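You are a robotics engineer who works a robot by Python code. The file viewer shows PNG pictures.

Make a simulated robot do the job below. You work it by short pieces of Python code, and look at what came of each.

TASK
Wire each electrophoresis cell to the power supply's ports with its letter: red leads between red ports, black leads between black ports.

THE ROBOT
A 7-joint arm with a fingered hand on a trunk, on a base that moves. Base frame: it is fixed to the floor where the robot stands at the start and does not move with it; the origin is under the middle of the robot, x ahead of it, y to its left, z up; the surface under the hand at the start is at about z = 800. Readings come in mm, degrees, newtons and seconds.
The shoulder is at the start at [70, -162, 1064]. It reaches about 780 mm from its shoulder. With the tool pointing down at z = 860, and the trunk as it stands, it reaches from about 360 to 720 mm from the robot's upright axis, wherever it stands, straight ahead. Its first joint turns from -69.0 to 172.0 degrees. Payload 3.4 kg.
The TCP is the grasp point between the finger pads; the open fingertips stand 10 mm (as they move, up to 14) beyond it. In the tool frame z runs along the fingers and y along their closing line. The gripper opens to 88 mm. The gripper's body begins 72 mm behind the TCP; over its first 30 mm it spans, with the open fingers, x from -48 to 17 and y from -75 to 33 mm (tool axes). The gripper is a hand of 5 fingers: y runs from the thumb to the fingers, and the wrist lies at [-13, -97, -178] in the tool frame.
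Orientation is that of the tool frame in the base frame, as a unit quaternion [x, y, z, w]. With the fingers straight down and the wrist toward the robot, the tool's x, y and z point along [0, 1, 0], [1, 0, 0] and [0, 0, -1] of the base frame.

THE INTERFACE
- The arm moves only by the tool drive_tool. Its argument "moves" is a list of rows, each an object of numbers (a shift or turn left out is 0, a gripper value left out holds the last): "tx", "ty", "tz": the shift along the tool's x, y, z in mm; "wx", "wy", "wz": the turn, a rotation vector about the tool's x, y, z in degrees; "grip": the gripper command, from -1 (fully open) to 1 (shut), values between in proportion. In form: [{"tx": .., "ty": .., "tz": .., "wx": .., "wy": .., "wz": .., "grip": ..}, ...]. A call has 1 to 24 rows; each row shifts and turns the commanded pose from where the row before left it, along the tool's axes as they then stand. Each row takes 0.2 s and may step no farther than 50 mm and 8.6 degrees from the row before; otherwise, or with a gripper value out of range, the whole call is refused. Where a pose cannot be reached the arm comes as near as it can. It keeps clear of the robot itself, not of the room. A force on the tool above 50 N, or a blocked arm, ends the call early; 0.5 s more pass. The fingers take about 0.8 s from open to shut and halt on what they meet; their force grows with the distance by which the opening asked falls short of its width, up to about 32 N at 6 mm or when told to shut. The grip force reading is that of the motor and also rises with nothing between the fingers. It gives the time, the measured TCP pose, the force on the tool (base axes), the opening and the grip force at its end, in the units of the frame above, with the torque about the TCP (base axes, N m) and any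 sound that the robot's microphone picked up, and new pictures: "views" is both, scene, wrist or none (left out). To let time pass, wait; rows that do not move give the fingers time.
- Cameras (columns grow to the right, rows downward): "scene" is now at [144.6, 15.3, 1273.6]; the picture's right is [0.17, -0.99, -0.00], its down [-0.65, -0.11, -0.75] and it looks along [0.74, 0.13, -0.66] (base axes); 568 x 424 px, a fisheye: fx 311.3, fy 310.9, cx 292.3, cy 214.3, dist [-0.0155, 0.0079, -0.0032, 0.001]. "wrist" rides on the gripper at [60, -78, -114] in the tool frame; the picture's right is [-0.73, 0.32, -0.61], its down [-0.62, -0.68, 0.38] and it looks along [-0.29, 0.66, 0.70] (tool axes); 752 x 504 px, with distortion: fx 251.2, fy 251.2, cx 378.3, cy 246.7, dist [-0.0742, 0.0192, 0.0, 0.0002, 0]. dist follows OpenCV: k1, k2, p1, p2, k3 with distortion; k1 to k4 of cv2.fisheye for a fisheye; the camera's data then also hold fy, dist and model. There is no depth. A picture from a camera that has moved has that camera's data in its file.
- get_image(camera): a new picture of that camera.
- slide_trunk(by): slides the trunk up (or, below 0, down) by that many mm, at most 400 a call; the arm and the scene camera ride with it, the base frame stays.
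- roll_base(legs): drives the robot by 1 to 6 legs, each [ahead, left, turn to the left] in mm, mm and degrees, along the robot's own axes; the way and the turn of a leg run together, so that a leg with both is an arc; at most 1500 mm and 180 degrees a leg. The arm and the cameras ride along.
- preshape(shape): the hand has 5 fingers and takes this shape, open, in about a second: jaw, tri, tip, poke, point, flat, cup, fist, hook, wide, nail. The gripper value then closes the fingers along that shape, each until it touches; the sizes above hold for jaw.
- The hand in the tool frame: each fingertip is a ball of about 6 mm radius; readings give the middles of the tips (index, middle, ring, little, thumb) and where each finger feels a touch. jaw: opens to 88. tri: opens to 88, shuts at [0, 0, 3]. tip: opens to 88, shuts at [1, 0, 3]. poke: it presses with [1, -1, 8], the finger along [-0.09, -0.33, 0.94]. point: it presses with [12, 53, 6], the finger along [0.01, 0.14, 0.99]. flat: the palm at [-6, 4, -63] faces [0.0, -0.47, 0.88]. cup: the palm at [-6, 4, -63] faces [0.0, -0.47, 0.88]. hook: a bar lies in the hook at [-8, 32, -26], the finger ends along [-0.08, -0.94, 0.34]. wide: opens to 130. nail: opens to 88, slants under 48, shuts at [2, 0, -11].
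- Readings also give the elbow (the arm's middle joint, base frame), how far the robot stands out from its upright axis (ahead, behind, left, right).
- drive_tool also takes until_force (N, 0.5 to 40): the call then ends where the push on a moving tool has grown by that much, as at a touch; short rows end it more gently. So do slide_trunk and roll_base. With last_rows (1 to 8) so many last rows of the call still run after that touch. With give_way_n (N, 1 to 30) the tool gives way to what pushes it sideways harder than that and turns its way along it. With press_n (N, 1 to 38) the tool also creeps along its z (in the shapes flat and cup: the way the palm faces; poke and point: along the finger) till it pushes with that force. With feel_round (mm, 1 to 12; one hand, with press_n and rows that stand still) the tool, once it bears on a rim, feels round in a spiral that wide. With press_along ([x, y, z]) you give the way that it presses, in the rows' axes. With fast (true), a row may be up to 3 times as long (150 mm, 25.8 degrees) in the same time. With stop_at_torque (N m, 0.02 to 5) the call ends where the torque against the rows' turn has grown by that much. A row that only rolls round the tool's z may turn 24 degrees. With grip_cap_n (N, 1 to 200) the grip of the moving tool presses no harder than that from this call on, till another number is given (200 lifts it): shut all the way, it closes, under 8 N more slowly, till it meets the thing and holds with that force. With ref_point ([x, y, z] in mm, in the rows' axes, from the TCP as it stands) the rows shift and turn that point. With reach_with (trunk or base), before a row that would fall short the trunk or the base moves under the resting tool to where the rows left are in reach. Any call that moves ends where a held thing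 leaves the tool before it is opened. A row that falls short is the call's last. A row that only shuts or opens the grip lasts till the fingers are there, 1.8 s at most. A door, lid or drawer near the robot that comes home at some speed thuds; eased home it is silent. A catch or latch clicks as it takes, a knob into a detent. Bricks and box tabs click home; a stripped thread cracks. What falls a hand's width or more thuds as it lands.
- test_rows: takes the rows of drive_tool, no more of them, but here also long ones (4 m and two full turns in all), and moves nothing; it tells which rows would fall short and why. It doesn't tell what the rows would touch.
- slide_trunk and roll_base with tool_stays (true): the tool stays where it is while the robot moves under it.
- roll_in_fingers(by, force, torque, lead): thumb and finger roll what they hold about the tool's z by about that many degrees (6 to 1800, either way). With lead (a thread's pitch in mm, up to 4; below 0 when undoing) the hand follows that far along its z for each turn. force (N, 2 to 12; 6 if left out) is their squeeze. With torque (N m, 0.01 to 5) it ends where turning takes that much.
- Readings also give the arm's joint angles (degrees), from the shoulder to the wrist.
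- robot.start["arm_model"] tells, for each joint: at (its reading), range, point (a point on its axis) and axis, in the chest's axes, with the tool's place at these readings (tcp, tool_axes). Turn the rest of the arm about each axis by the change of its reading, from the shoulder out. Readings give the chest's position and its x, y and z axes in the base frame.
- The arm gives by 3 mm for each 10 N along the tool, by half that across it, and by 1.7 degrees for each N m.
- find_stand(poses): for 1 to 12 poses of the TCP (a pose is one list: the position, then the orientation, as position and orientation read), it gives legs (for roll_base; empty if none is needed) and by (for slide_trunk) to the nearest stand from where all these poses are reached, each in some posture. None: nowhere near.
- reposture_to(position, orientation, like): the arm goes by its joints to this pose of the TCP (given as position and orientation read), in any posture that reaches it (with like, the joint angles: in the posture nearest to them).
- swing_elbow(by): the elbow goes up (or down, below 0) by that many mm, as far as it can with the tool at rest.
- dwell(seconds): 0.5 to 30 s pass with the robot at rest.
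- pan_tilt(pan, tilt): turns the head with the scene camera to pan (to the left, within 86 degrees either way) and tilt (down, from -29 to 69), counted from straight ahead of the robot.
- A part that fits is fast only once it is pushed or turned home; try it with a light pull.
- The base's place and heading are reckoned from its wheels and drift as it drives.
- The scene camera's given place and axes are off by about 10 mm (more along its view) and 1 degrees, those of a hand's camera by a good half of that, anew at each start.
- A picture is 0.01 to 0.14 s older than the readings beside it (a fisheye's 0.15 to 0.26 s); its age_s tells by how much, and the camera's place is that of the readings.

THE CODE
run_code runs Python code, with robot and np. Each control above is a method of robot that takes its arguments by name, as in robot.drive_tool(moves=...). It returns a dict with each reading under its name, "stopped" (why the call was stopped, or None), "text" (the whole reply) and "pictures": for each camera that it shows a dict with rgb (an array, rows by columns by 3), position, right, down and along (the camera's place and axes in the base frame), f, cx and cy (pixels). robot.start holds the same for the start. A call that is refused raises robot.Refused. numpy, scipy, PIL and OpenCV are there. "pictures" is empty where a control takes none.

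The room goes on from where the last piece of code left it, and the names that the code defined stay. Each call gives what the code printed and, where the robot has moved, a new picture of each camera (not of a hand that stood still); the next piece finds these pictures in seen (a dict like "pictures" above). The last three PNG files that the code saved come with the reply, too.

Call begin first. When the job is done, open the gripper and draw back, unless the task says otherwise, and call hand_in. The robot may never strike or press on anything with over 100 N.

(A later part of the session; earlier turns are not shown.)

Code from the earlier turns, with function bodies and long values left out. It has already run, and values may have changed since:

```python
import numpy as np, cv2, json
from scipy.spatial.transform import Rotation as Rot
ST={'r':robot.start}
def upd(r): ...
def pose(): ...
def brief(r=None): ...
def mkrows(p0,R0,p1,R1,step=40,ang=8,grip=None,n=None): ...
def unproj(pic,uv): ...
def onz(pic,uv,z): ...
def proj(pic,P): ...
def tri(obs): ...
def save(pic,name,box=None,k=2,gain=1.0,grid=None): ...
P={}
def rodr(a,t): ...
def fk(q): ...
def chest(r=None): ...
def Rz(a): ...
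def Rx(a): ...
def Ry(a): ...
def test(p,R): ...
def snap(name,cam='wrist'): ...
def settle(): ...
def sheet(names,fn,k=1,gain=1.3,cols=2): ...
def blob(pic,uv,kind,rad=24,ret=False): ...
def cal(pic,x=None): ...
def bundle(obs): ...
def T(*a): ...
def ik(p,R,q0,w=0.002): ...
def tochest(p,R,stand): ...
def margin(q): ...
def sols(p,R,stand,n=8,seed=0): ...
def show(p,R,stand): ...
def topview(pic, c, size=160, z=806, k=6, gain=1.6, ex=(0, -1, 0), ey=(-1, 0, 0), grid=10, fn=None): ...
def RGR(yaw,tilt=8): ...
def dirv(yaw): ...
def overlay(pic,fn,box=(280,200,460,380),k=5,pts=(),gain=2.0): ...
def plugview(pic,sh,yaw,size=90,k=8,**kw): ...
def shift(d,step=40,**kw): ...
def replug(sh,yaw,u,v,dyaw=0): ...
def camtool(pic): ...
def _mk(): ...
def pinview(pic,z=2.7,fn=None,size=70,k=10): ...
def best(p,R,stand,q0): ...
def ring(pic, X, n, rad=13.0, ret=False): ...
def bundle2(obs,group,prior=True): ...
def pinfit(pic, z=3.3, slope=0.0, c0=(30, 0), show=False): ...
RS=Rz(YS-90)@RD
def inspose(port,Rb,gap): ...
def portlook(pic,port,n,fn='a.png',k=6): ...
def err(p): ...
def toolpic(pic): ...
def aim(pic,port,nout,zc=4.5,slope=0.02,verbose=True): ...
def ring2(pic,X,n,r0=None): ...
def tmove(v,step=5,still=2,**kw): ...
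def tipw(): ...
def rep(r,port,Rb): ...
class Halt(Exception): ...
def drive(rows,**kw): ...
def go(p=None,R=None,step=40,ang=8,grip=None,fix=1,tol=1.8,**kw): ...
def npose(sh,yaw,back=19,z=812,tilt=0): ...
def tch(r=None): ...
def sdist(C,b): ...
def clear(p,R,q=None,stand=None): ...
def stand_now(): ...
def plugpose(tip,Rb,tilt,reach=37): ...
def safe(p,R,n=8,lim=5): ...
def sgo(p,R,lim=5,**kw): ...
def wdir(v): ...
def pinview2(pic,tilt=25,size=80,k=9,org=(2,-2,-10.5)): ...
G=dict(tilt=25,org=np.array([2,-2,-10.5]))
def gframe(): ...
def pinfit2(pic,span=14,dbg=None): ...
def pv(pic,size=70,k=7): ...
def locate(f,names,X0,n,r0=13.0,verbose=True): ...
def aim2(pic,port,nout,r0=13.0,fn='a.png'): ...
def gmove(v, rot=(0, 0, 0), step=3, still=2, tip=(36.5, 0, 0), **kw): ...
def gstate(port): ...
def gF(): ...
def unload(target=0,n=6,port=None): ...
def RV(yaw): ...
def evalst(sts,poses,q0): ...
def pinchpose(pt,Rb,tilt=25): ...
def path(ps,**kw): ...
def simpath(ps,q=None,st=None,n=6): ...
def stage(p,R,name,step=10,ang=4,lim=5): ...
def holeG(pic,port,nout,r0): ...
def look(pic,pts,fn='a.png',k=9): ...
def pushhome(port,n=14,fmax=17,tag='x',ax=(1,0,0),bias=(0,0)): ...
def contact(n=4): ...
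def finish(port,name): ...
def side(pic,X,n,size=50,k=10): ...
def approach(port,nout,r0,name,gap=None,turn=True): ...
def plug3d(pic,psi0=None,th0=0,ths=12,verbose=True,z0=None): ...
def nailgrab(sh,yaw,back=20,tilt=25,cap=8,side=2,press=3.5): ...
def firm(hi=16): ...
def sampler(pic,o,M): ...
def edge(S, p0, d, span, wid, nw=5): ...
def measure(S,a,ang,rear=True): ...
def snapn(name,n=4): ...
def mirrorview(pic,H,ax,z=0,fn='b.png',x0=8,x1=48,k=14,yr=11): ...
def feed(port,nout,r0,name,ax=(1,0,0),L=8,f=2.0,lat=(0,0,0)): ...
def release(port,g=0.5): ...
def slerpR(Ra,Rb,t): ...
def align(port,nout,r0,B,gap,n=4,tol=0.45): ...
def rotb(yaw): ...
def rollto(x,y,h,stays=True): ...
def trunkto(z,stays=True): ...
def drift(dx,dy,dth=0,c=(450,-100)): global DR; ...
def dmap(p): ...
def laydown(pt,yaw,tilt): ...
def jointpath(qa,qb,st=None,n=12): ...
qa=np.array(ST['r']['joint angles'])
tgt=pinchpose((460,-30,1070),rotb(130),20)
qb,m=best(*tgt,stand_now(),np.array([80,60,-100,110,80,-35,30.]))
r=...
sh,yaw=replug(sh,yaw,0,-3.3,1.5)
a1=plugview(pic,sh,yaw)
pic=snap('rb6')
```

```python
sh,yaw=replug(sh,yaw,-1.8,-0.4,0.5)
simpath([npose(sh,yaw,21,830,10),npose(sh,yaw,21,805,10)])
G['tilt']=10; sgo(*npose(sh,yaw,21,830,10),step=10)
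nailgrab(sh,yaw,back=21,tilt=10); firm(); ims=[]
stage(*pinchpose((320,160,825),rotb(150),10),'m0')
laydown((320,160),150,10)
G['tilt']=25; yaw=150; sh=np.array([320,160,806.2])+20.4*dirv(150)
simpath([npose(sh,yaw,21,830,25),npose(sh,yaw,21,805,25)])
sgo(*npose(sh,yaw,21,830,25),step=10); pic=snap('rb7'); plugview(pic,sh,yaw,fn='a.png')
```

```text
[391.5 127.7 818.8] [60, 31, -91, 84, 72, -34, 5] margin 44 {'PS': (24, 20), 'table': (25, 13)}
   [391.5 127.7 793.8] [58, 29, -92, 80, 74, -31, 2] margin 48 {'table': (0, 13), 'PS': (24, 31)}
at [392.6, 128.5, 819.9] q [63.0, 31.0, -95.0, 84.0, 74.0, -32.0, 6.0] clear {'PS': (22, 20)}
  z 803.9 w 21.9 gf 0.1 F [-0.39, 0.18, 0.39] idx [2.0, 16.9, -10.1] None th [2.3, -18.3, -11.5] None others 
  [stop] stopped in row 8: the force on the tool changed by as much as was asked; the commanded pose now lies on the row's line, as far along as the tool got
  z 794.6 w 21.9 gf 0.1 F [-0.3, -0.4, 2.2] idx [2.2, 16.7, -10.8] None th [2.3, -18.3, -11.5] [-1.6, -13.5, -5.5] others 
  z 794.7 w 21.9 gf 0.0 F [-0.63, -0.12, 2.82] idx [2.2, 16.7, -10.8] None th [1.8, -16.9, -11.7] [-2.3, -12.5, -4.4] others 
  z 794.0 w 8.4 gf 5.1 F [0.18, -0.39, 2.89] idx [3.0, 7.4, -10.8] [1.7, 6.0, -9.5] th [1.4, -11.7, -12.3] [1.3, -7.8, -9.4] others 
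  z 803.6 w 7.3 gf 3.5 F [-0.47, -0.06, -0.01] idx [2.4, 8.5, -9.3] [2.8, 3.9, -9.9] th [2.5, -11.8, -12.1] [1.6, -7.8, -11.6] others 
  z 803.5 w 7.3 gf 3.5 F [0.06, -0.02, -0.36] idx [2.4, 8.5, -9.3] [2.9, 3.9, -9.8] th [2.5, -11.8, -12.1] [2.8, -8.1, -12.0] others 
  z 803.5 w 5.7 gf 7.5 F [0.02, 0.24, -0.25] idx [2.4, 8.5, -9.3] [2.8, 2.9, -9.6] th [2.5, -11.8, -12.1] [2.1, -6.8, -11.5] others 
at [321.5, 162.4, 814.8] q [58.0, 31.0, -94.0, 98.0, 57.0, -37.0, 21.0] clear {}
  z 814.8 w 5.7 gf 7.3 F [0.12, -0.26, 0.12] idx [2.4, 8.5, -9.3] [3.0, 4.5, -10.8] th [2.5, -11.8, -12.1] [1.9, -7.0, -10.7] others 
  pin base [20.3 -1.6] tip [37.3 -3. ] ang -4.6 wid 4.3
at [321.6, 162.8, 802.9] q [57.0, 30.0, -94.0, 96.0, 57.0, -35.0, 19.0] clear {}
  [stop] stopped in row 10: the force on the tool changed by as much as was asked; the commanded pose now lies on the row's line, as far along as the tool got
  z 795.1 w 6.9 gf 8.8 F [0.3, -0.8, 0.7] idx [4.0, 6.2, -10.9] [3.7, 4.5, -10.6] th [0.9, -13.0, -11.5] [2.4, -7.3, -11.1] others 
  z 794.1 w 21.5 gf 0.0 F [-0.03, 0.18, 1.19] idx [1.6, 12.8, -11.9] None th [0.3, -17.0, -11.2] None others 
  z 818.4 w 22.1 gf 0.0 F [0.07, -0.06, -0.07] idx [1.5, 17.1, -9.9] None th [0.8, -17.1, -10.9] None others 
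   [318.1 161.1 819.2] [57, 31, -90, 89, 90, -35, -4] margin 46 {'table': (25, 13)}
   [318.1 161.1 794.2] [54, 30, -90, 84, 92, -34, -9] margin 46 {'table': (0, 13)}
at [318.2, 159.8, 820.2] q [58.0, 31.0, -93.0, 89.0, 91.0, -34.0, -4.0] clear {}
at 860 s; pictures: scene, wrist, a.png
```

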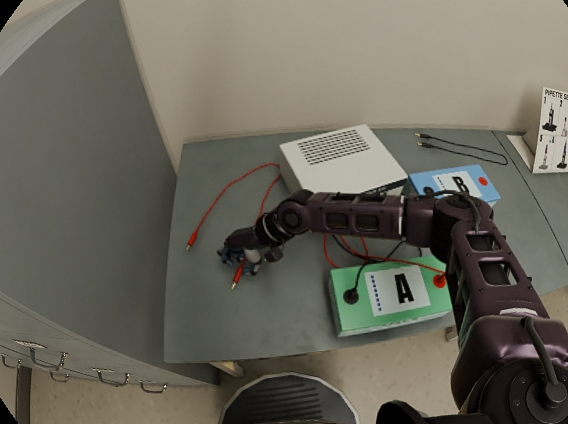

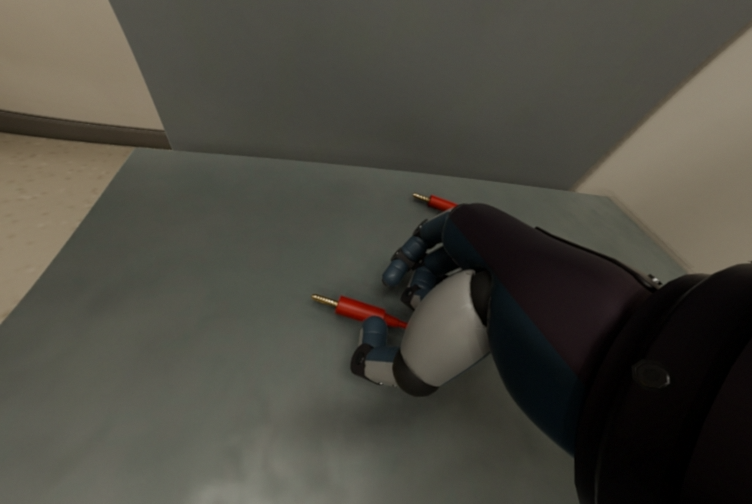

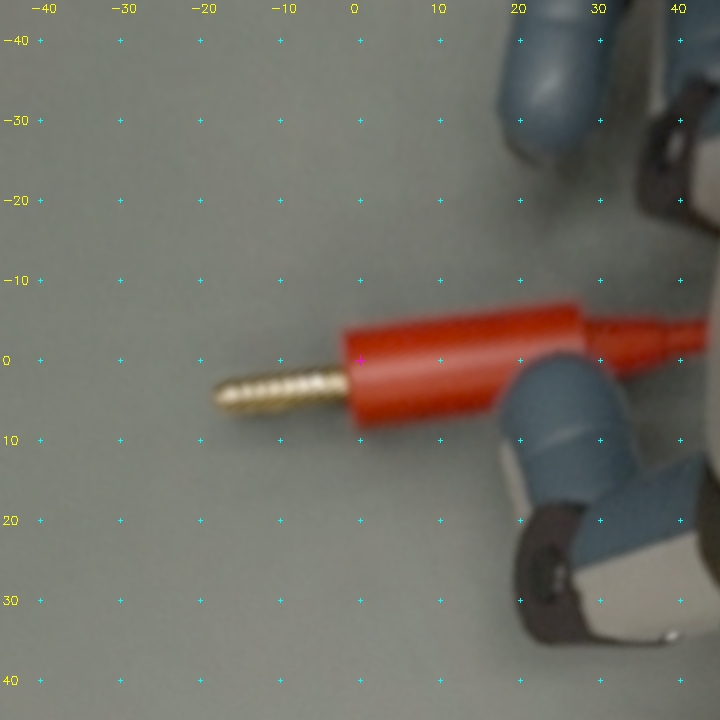

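```python
sh,yaw=replug(sh,yaw,-1.7,2.5,7)
sgo(*npose(sh,yaw,21,830,25),step=10); pic=snap('rb8'); a1=plugview(pic,sh,yaw,k=5.45)
nailgrab(sh,yaw,back=21); firm(); contact()
pic=snapn('g2'); B,d,q=plug3d(pic); save(np.hstack([a1[:490,:490],pv(P['g0']),pv(pic)]),'a.png',k=1)
pp=[pinchpose((330,150,900),rotb(145)),pinchpose((350,110,980),rotb(100)),pinchpose((360,60,1000),rotb(60))]
simpath(pp)
evalst([(-100,100,3,1214),(-100,100,3,1300),(-100,100,3,1395)],[pp[-1],pinchpose((360,0,1000),rotb(16)),pinchpose((380,-200,990),RS@Rx(-12))],np.array([30,20,-30,90,0,-40,60.]))
```

```text
at [315.9, 163.0, 818.7] q [58.0, 29.0, -90.0, 85.0, 98.0, -40.0, -16.0] clear {}
  z 804.2 w 22.1 gf 0.1 F [-0.25, -0.39, -0.03] idx [1.5, 17.1, -9.9] None th [0.8, -17.1, -10.9] None others 
  [stop] stopped in row 9: the force on the tool changed by as much as was asked; the commanded pose now lies on the row's line, as far along as the tool got
  z 795.6 w 22.6 gf 0.1 F [0.1, 0.6, 0.6] idx [2.0, 17.4, -11.1] None th [2.7, -17.7, -11.9] [-2.5, -19.6, -4.5] others 
  z 795.7 w 22.6 gf 0.1 F [0.58, -0.74, 2.47] idx [2.0, 17.4, -11.1] None th [2.0, -17.7, -10.7] [-2.5, -16.2, -5.2] others 
  z 795.3 w 8.7 gf 4.6 F [-0.03, -0.3, 3.08] idx [2.4, 8.2, -11.4] [1.2, 6.4, -9.5] th [2.1, -13.1, -11.7] [0.4, -9.6, -9.1] others 
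  z 803.5 w 6.4 gf 4.1 F [0.08, 0.28, -0.24] idx [2.4, 8.0, -10.1] [1.7, 4.9, -9.9] th [3.2, -13.2, -10.7] [1.4, -7.9, -10.0] others 
  z 803.5 w 7.3 gf 3.9 F [0.04, 0.0, -0.18] idx [2.4, 8.0, -10.1] [2.9, 4.5, -9.7] th [2.6, -12.9, -11.3] [2.8, -8.6, -10.9] others 
  z 803.5 w 5.9 gf 7.3 F [0.04, 0.0, 0.13] idx [4.4, 6.9, -9.2] [3.4, 4.3, -10.7] th [2.9, -11.6, -12.2] [2.8, -8.0, -10.0] others 
  contacts G [ 1.   6.1 -0.1] [ 0.9 -6.1  0.2] tips [2.7 8.9 0.2] [ 0.1 -9.6 -1.9] F [-0.1 -0.1  0.5] gf 6.9 mid None
  pin base [21.7 -2.9] tip [38.4 -4.4] ang -5.1 wid 4.5
  plug pitch -1.3 yaw -5.2 (fingers -4.4) shoulder 21.9 tip [38.5 -4.   0.8] pinch [ 0.  -0.5 -0. ]
   [329.  153.1 889.6] [65, 37, -90, 100, 84, -38, 13] margin 42 {'table': (23, 13)}
   [351.5 112.9 969.6] [59, 45, -74, 126, 39, -65, 84] margin 16 {}
   [363.   61.3 989.6] [101, 36, -121, 134, 36, -80, 152] margin 1 {}
(-100, 100, 3, 1214)
     (7, [111, 31, -131, 133, 38, -74, 160], {})
     (-72, [2, -23, -8, 127, -54, -81, 66], {})
     (3, [24, -19, 30, 127, -40, -78, 32], {})
(-100, 100, 3, 1300)
     (5, [92, 31, -130, 125, 23, -76, 160], {})
     (-23, [1, -23, -6, 119, -53, -81, 72], {})
     (11, [9, -10, 22, 117, -36, -70, 52], {})
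(-100, 100, 3, 1395)
     (12, [-1, 4, -20, 111, -14, -69, 62], {})
     (5, [-1, -18, -6, 106, -51, -76, 86], {})
     (20, [0, 0, 12, 102, -37, -61, 77], {})
at 874 s; pictures: scene, wrist, a.png
```

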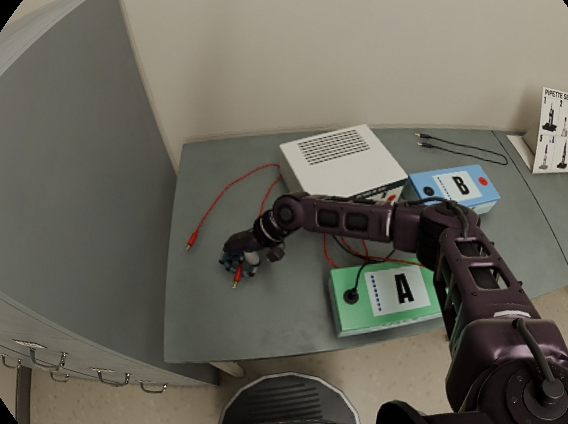

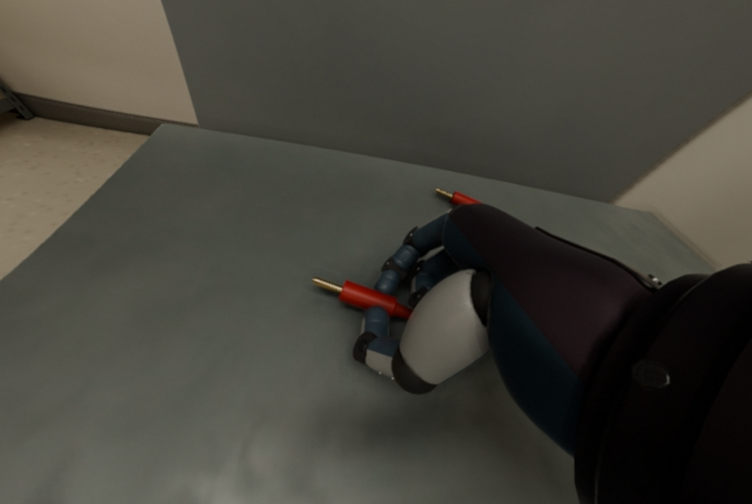

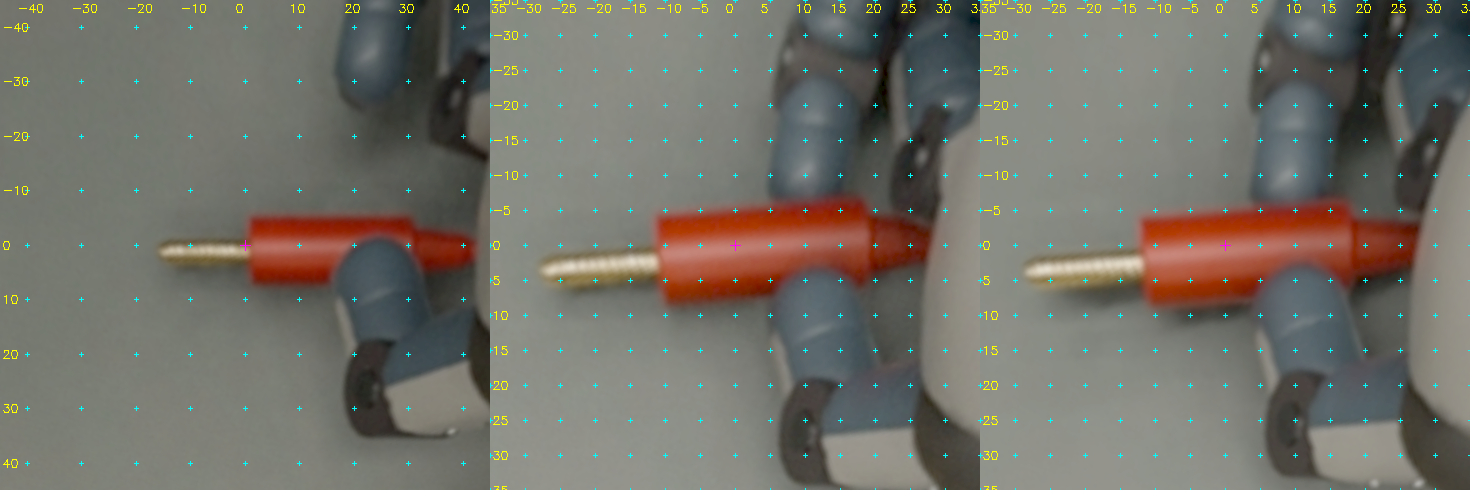

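```python
ims=[]
stage(*pinchpose((330,150,880),rotb(145)),'m0'); stage(*pinchpose((350,110,960),rotb(105)),'m1')
trunkto(1395)
r=upd(robot.swing_elbow(by=-120)); print(r['elbow'],r['joint angles'])
pp=[pinchpose((380,30,990),rotb(70)),pinchpose((380,-100,990),rotb(40)),pinchpose((385,-205,985),RS@Rx(-10))]
simpath(pp); save(np.hstack(ims),'a.png',k=1)
```

```text
at [328.5, 152.8, 869.6] q [64.0, 36.0, -92.0, 98.0, 84.0, -35.0, 12.0] clear {}
  z 869.6 w 5.8 gf 6.8 F [-0.53, 0.1, -0.29] idx [4.4, 6.9, -9.2] [3.7, 3.9, -10.7] th [3.6, -11.6, -12.1] [2.8, -7.2, -11.0] others 
  pin base [22.5 -1.4] tip [39.4 -1.5] ang -0.5 wid 4.6
at [351.3, 113.8, 951.2] q [61.0, 45.0, -79.0, 122.0, 40.0, -57.0, 79.0] clear {}
  z 951.2 w 5.6 gf 7.6 F [0.22, -0.71, -0.22] idx [3.2, 6.9, -9.8] [3.2, 3.7, -9.9] th [3.6, -12.6, -10.6] [4.0, -8.3, -10.0] others 
  pin base [22.4  0.1] tip [39.3  1.1] ang 3.3 wid 4.3
chest [-98.6, 99.9, 1396.1] tcp [351.0, 114.1, 951.3] q [42.0, 37.0, -84.0, 97.0, 20.0, -35.0, 79.0] elbow [165.5, -209.4, 1201.7]
[43.8, -106.3, 1097.0] [6.4, 11.8, -22.4, 96.7, 28.1, -56.7, 16.4]
   [382.8  31.8 979.6] [0, 3, -7, 107, 1, -63, 40] margin 18 {}
   [383.3 -99.8 979.6] [-2, -1, 9, 109, -12, -65, 54] margin 16 {}
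   [ 388.5 -207.9  975.1] [2, -4, 19, 100, -35, -58, 71] margin 17 {}
at 886 s; pictures: scene, wrist, a.png
```

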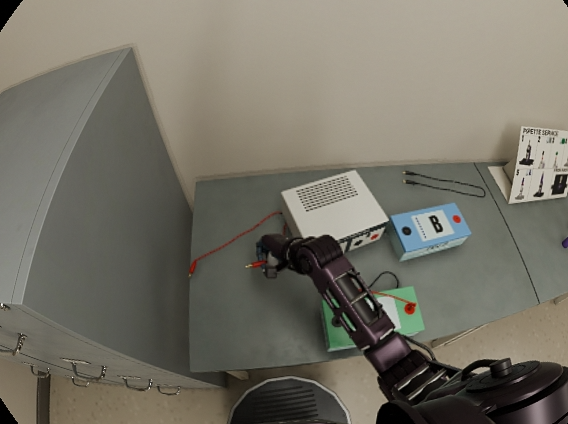

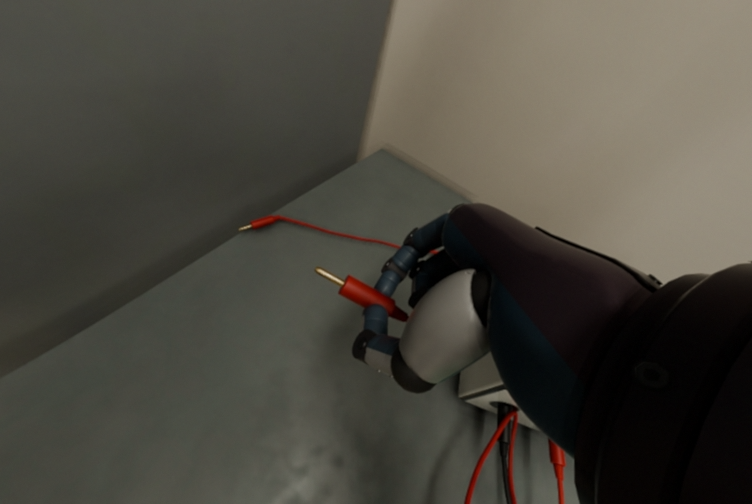

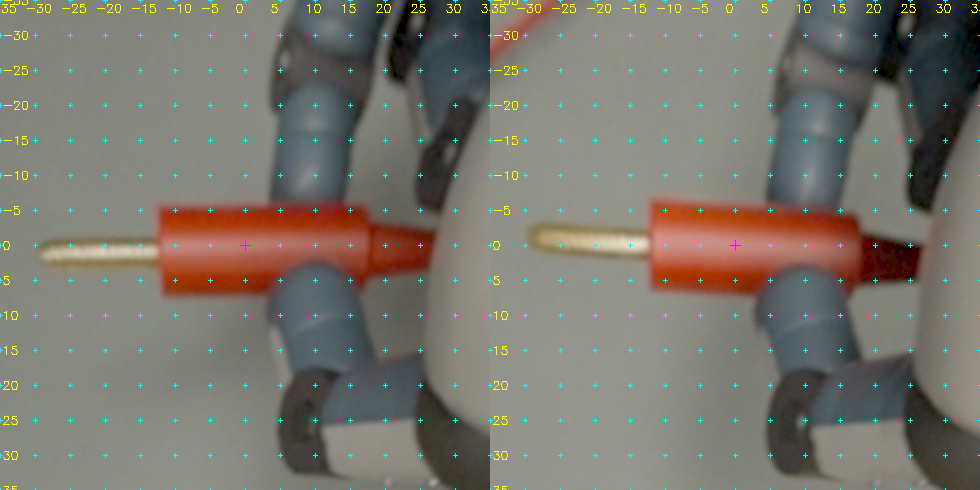

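```python
sc=snap('s','scene'); save(sc,'s.png',box=(160,150,440,370),k=4,gain=1.4)
pic=snap('w'); save(topview(pic,(430,300),size=240,k=3.5,grid=20),'a.png',k=1)
```

```text
at 886 s; pictures: s.png, a.png
```

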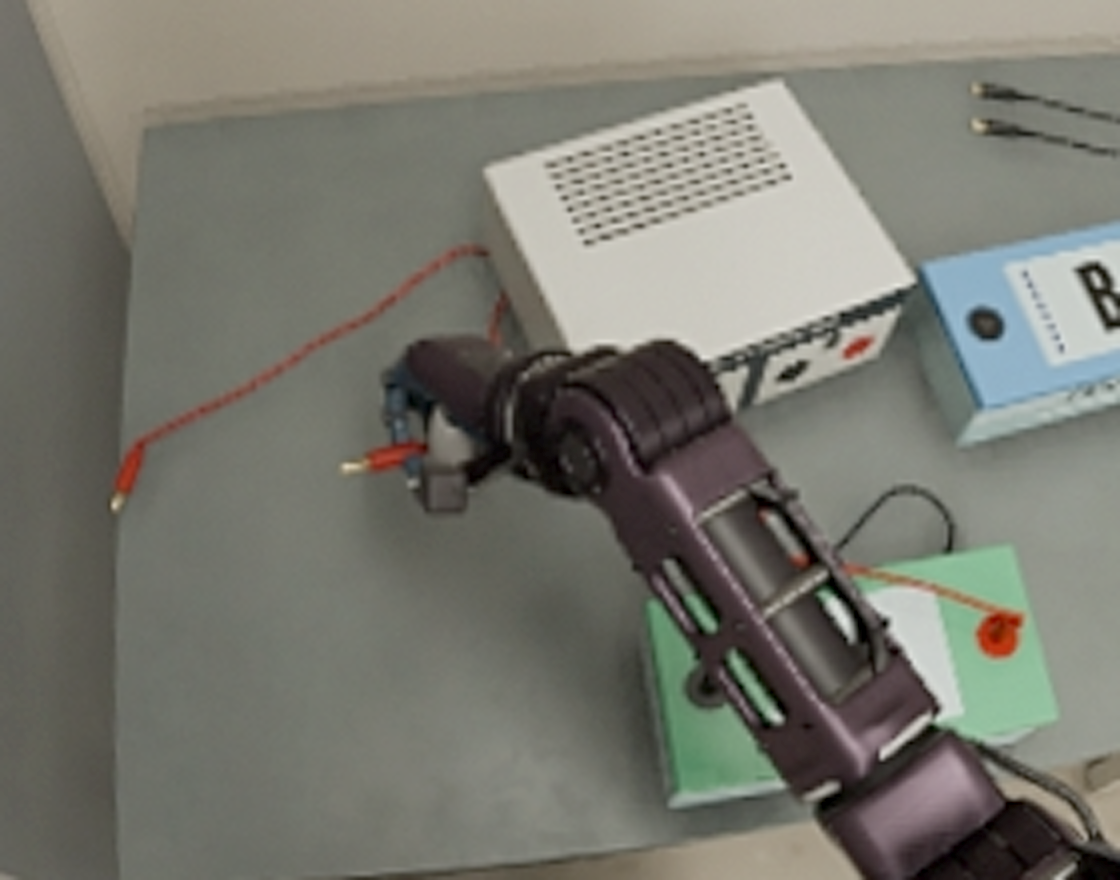

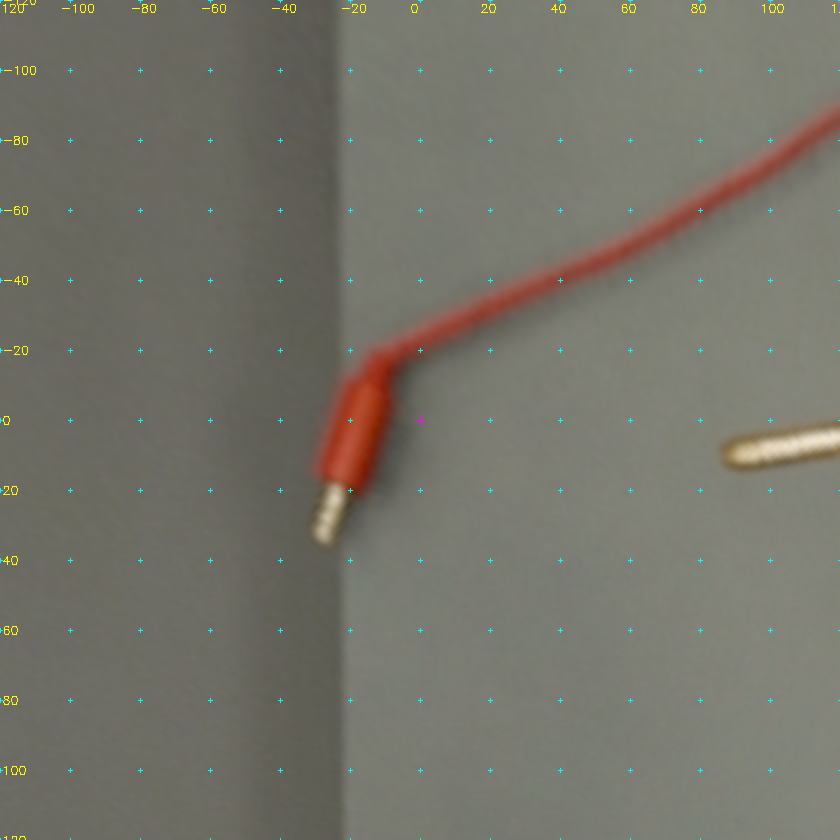

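```python
crops=[]
def crop(box=(160,190,340,330),k=2.6):
    sc=snap('s','scene'); x0,y0,x1,y1=box; im=cv2.resize(sc['rgb'][y0:y1,x0:x1],None,fx=k,fy=k,interpolation=cv2.INTER_CUBIC); return (255*(im/255.)**(1/1.4)).astype(np.uint8)
ims=[]
pp=[pinchpose((335,85,985),rotb(105)),pinchpose((325,50,1010),rotb(102)),pinchpose((320,10,1030),rotb(98))]
simpath(pp)
for i,q in enumerate(pp): stage(*q,'m%d'%i,step=6); crops.append(crop())
save(np.hstack(crops),'s.png',k=1); save(np.hstack(ims),'a.png',k=1)
```

```text
[336.3  88.1 974.6] [3, 16, -20, 106, 30, -61, 18] margin 20 {}
   [326.4  53.  999.6] [0, 20, -15, 114, 32, -65, 21] margin 16 {}
   [ 321.6   12.9 1019.6] [-3, 24, -9, 119, 35, -67, 24] margin 14 {}
at [336.6, 88.6, 975.4] q [4.0, 16.0, -20.0, 106.0, 30.0, -61.0, 18.0] clear {}
  z 975.4 w 4.6 gf 7.0 F [0.01, -0.11, 0.12] idx [2.8, 6.4, -11.0] [1.8, 4.2, -8.4] th [3.1, -12.0, -11.3] [2.3, -7.7, -10.7] others 
  pin base [22.4  0.7] tip [40.2  3.2] ang 7.8 wid 4.8
at [327.7, 52.6, 998.9] q [0.0, 19.0, -15.0, 114.0, 32.0, -65.0, 21.0] clear {}
  z 998.9 w 4.3 gf 6.7 F [-0.37, 0.05, -0.2] idx [2.8, 6.4, -11.0] [0.8, 4.0, -7.5] th [2.0, -12.1, -10.8] [3.6, -7.7, -9.7] others 
  pin base [21.9 -0.8] tip [39.8  0.8] ang 5.1 wid 5.0
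at [320.5, 12.8, 1020.5] q [-3.0, 24.0, -9.0, 119.0, 35.0, -68.0, 24.0] clear {}
  z 1020.5 w 4.4 gf 7.5 F [0.19, 0.05, -0.28] idx [2.8, 6.4, -11.0] [2.4, 4.1, -8.4] th [3.1, -11.5, -10.8] [3.6, -8.1, -10.3] others 
  pin base [22.   0.1] tip [39.9  2.4] ang 7.3 wid 5.0
at 895 s; pictures: scene, wrist, s.png, a.png
```

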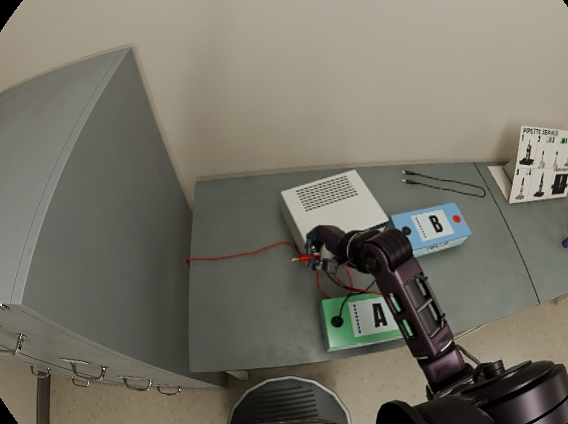

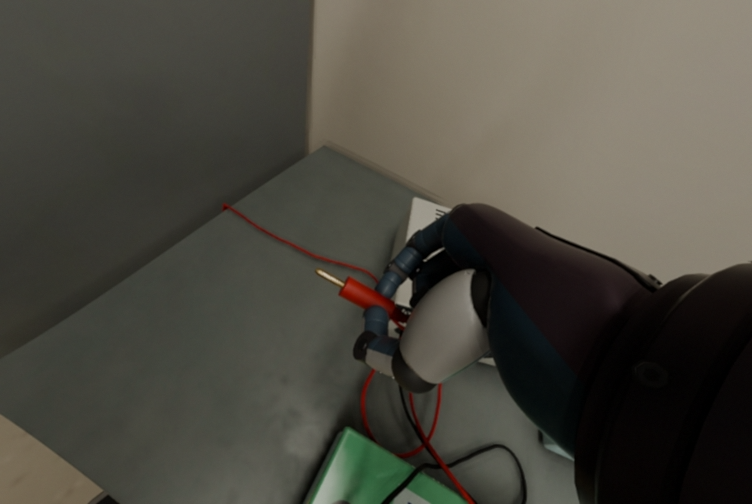

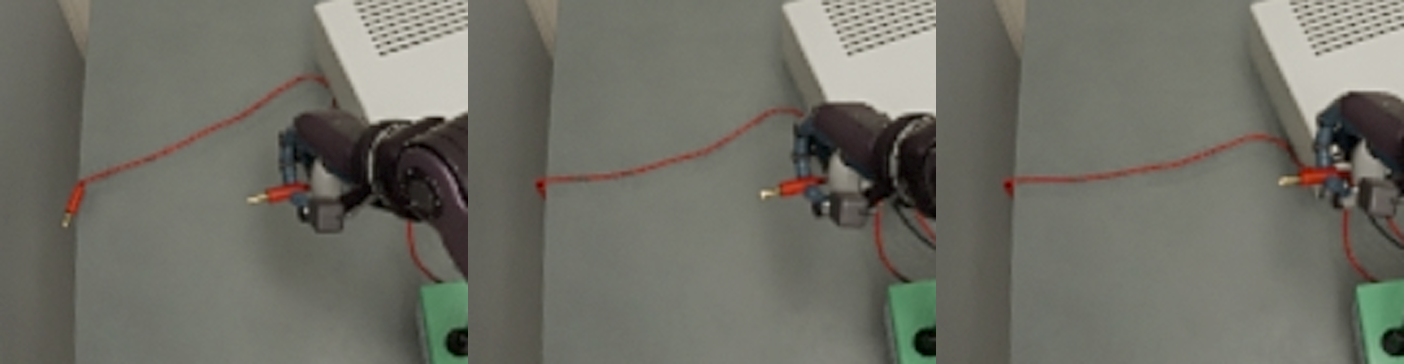

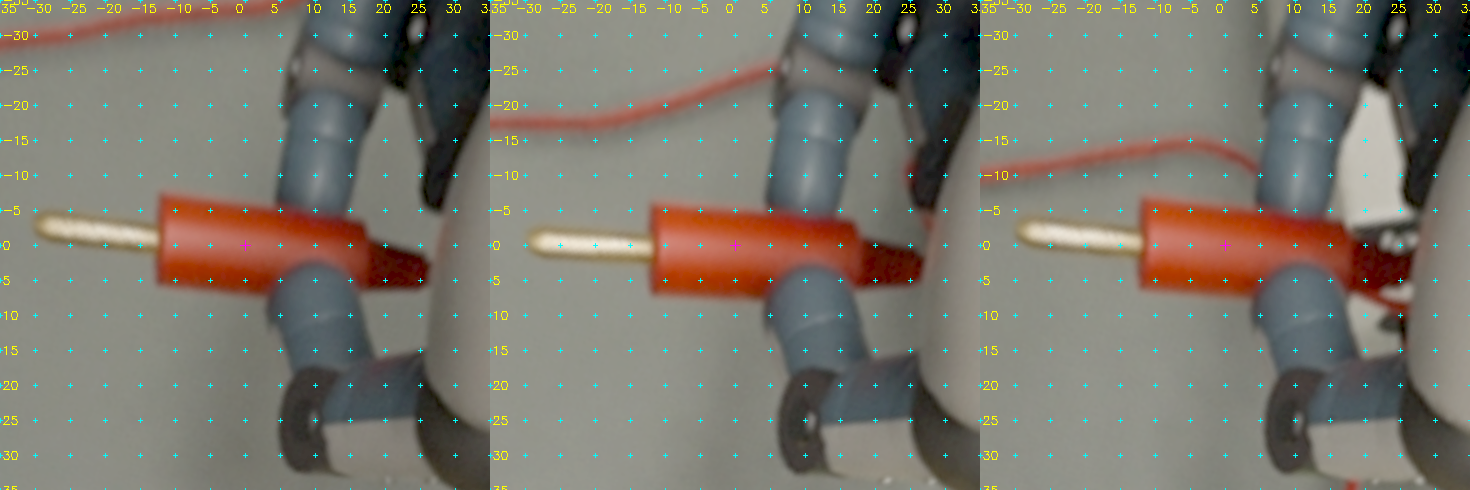

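```python
contact(2)
pp=[pinchpose((330,-60,1010),rotb(65)),pinchpose((340,-150,980),rotb(30)@Rx(-8)),pinchpose((340,-250,960),rotb(15)@Rx(-12)),pinchpose((335,-330,950),rotb(10)@Rx(-12)),pinchpose((330,-420,950),rotb(5)@Rx(-12))]
simpath(pp)
```

```text
contacts G [1.1 6.5 1.8] [ 1.  -5.7  0. ] tips [ 0.5  8.4 -0.8] [ 0.9 -9.5 -0.7] F [ 0.2 -0.  -0.2] gf 7.7 mid None
   [332.9 -58.5 999.6] [-11, 12, 2, 120, 10, -66, 41] margin 13 {}
   [ 344.  -151.7  970. ] [-10, -5, 14, 112, -23, -55, 60] margin 17 {}
   [ 343.6 -253.3  950.3] [-4, -3, 25, 100, -31, -49, 70] margin 19 {}
   [ 338.3 -333.6  940.3] [-1, 6, 31, 91, -27, -46, 71] margin 22 {}
   [ 333.  -423.9  940.3] [3, 16, 36, 77, -21, -42, 72] margin 30 {}
at 896 s; pictures: scene, wrist
```

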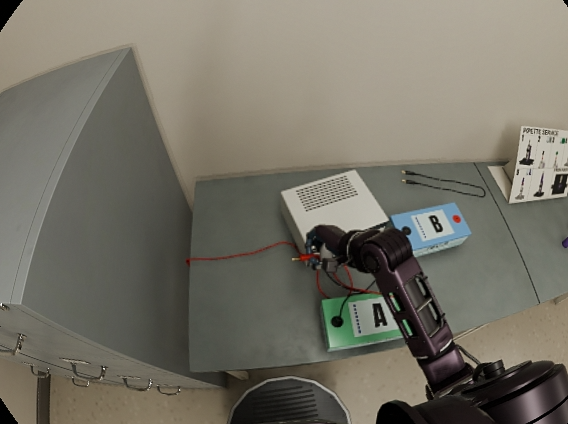

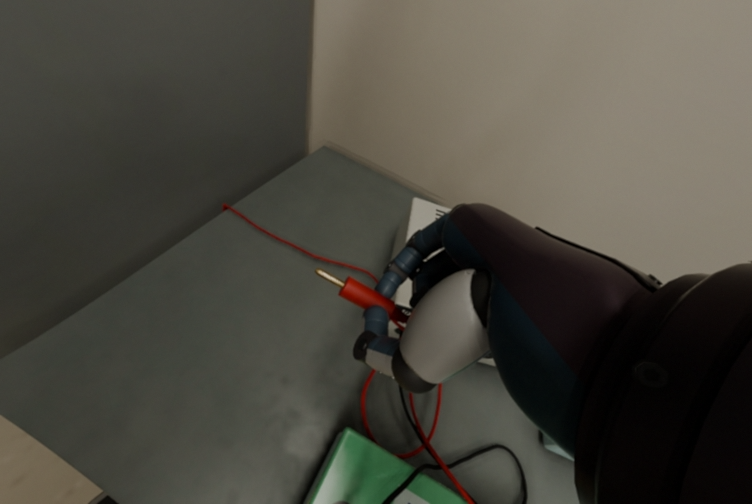

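```python
ims=[];crops=[]
for i,q in enumerate(pp[:2]): stage(*q,'m%d'%i,step=7,ang=3); crops.append(crop((170,190,450,350),2.7))
save(np.hstack(crops),'s.png',k=1); save(np.hstack(ims),'a.png',k=1)
```

```text
at [333.2, -57.0, 999.3] q [-10.0, 12.0, 2.0, 120.0, 10.0, -66.0, 42.0] clear {}
  z 999.3 w 4.4 gf 6.6 F [-0.07, -0.27, -0.17] idx [2.8, 6.4, -11.0] [1.1, 3.7, -7.8] th [3.1, -11.5, -10.8] [2.6, -8.4, -10.7] others 
  pin base [22.   0.1] tip [39.8  2.6] ang 8.1 wid 4.7
at [344.6, -152.4, 968.6] q [-12.0, 13.0, -1.0, 112.0, -23.0, -63.0, 82.0] clear {}
  z 968.6 w 4.4 gf 7.2 F [-0.06, -0.11, -0.95] idx [2.8, 6.4, -11.0] [2.1, 3.1, -8.4] th [3.1, -11.5, -10.8] [3.0, -8.0, -9.0] others 
  pin base [22.6  4.2] tip [40.2 -2.1] ang -19.9 wid 7.9
at 902 s; pictures: scene, wrist, s.png, a.png
```

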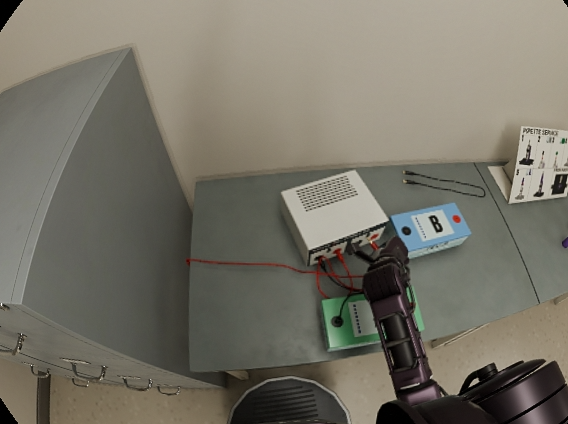

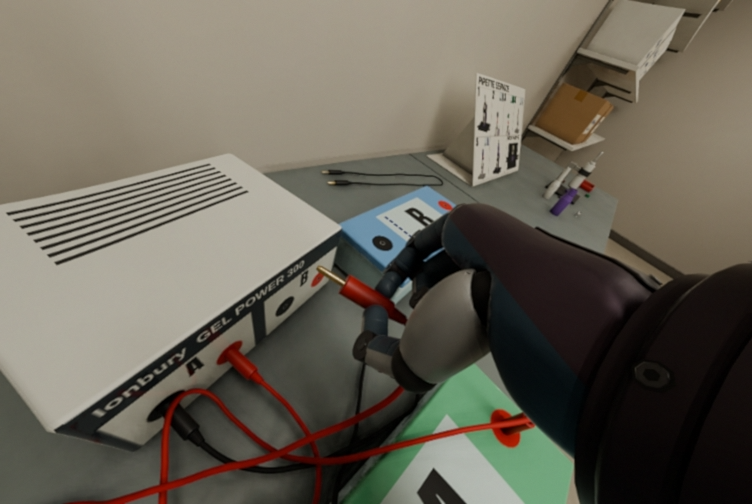

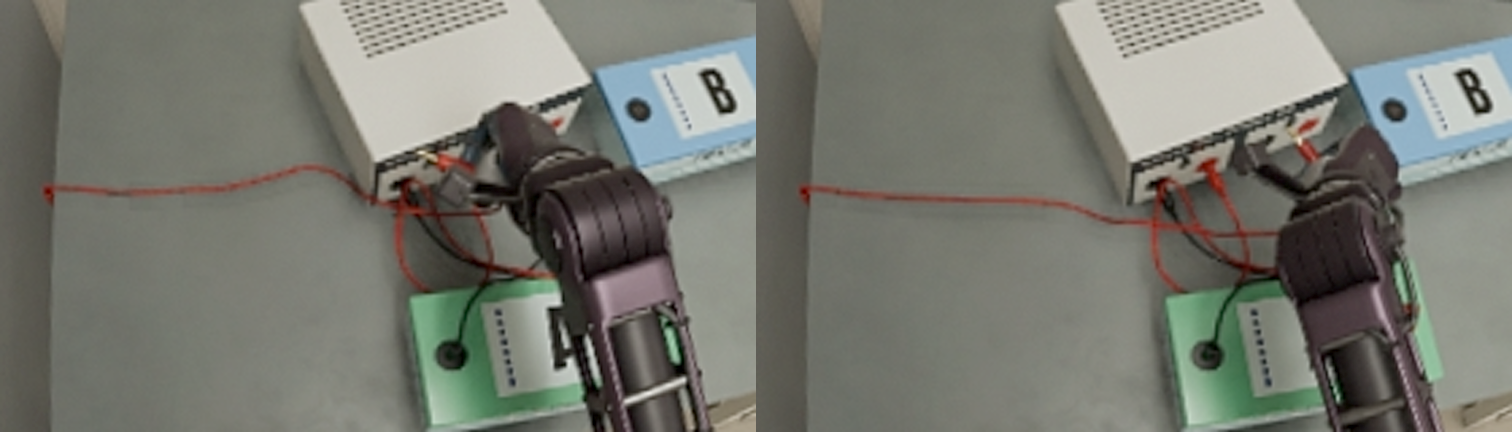

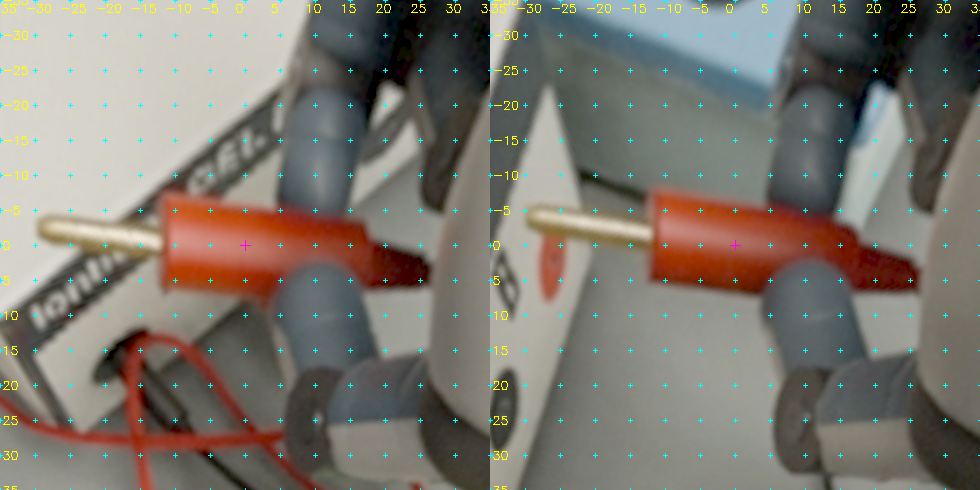

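```python
ims=[];crops=[]
for i,y in enumerate((-185,-215,-245,-275)):
    q=pinchpose((342,y,962-6*i),rotb(24-3*i)@Rx(-12))
    r=sgo(*q,step=4,ang=3,fix=0); tch(); ims.append(pv(snap('m%d'%i),70,5)); crops.append(crop((170,220,310,300),2.7))
    if np.linalg.norm(r['mean force'])>1.6 or r['width']<3: print('stop'); break
save(np.hstack(crops),'s.png',k=1); save(np.hstack(ims),'a.png',k=1)
```

```text
at [347.6, -186.5, 953.1] q [-11.0, 13.0, 1.0, 105.0, -31.0, -60.0, 89.0] clear {}
  z 953.1 w 5.2 gf 6.6 F [0.15, 0.04, -0.38] idx [2.8, 6.4, -11.0] [0.9, 3.2, -7.7] th [3.1, -11.5, -10.8] [3.5, -7.6, -10.3] others 
at [345.2, -219.5, 947.3] q [-11.0, 14.0, 4.0, 102.0, -30.0, -58.0, 90.0] clear {}
  z 947.3 w 5.2 gf 7.9 F [-0.13, 0.19, -0.64] idx [3.2, 5.6, -11.2] [2.5, 3.4, -8.7] th [3.1, -11.5, -10.8] [3.2, -7.7, -8.2] others 
at [345.6, -246.7, 940.8] q [-9.0, 15.0, 6.0, 99.0, -30.0, -57.0, 92.0] clear {}
  z 940.8 w 4.7 gf 6.8 F [-0.01, 0.2, -0.66] idx [3.4, 7.1, -10.1] [2.2, 2.9, -7.4] th [2.6, -12.7, -11.2] [2.4, -7.9, -8.9] others 
at [344.4, -279.3, 933.0] q [-8.0, 18.0, 8.0, 94.0, -28.0, -55.0, 94.0] clear {}
  z 933.0 w 4.9 gf 7.6 F [0.03, 1.42, -0.53] idx [3.5, 5.7, -11.4] [4.8, 2.9, -8.8] th [4.2, -12.5, -10.9] [2.7, -7.7, -7.1] others
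at 912 s; pictures: scene, wrist, s.png, a.png
```

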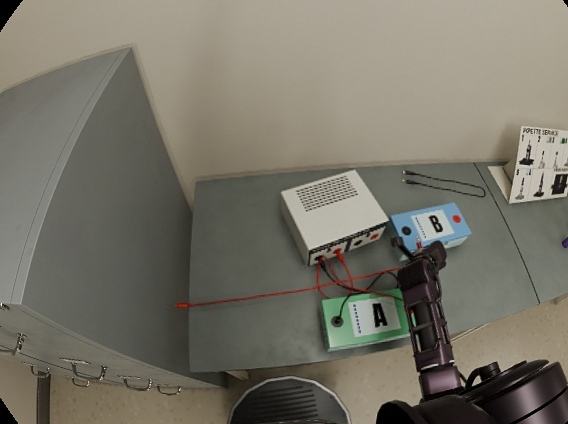

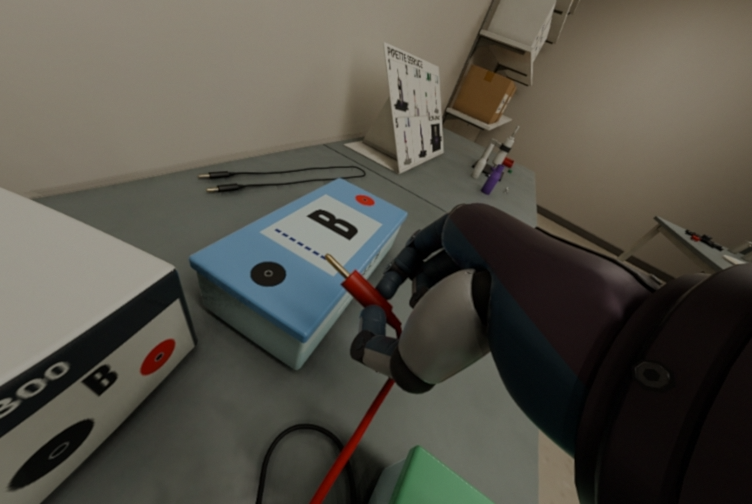

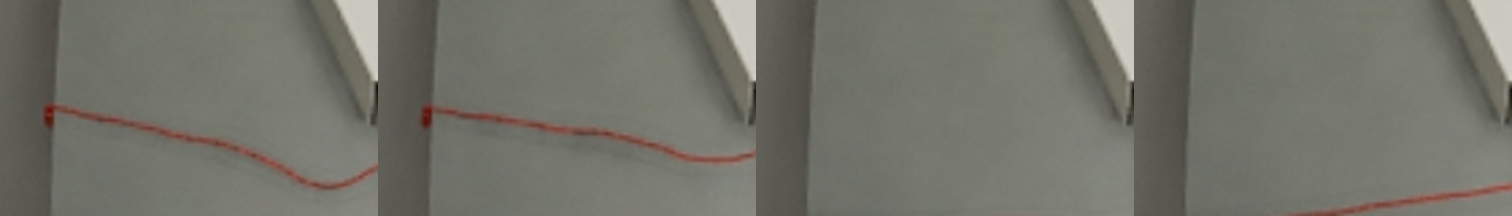

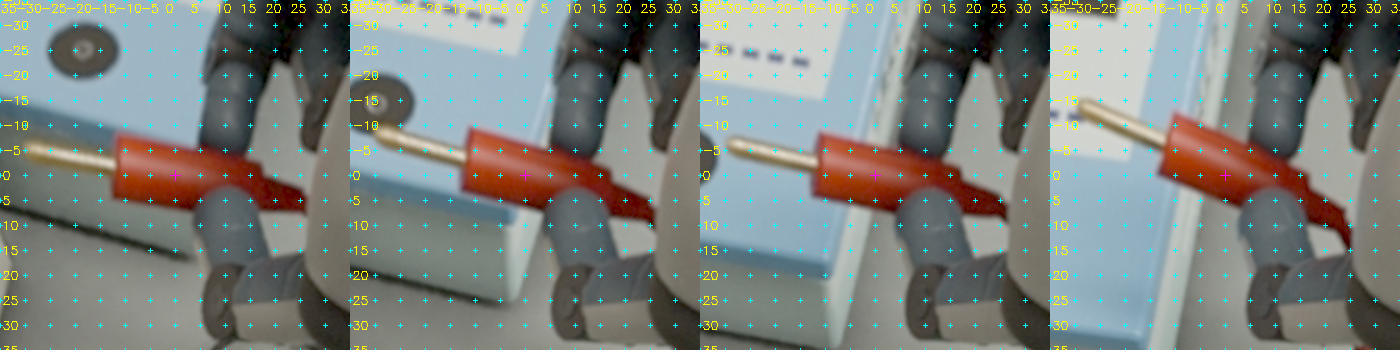

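```python
a0=crop((150,260,290,340),5)
r=sgo(*pinchpose((365,-235,925),rotb(16)@Rx(-6)),step=5,ang=3,fix=0); tch(); contact(2)
pic=snapn('m4'); B,d,q=plug3d(pic,ths=30); 
save(np.hstack([a0,crop((150,260,290,340),5)]),'s.png',k=1); save(pv(pic,80,8),'a.png',k=1)
save(topview(pic,(380,-190),size=240,k=3.5,grid=20),'b.png',k=1)
```

```text
at [368.7, -235.1, 914.1] q [-3.0, 14.0, 5.0, 90.0, -26.0, -56.0, 92.0] clear {}
  z 914.1 w 4.9 gf 7.0 F [0.39, -0.06, -0.41] idx [3.3, 6.7, -9.8] [1.8, 4.0, -8.1] th [2.2, -11.8, -11.8] [0.3, -6.4, -7.1] others 
  contacts G [1.  5.2 2.4] [ 0.2 -5.3  3.8] tips [1.5 8.7 0.1] [-0.4 -9.8 -1.3] F [ 0.2 -0.3  0. ] gf 6.9 mid None
  pin base [21.6  0.7] tip [39.6  3.5] ang 8.8 wid 4.0
  plug pitch 18.8 yaw -2.2 (fingers -2.0) shoulder 22.5 tip [37.1 -1.9 -9. ] pinch [ 0.  -0.5  3.6]
at 916 s; pictures: scene, wrist, s.png, a.png, b.png
```

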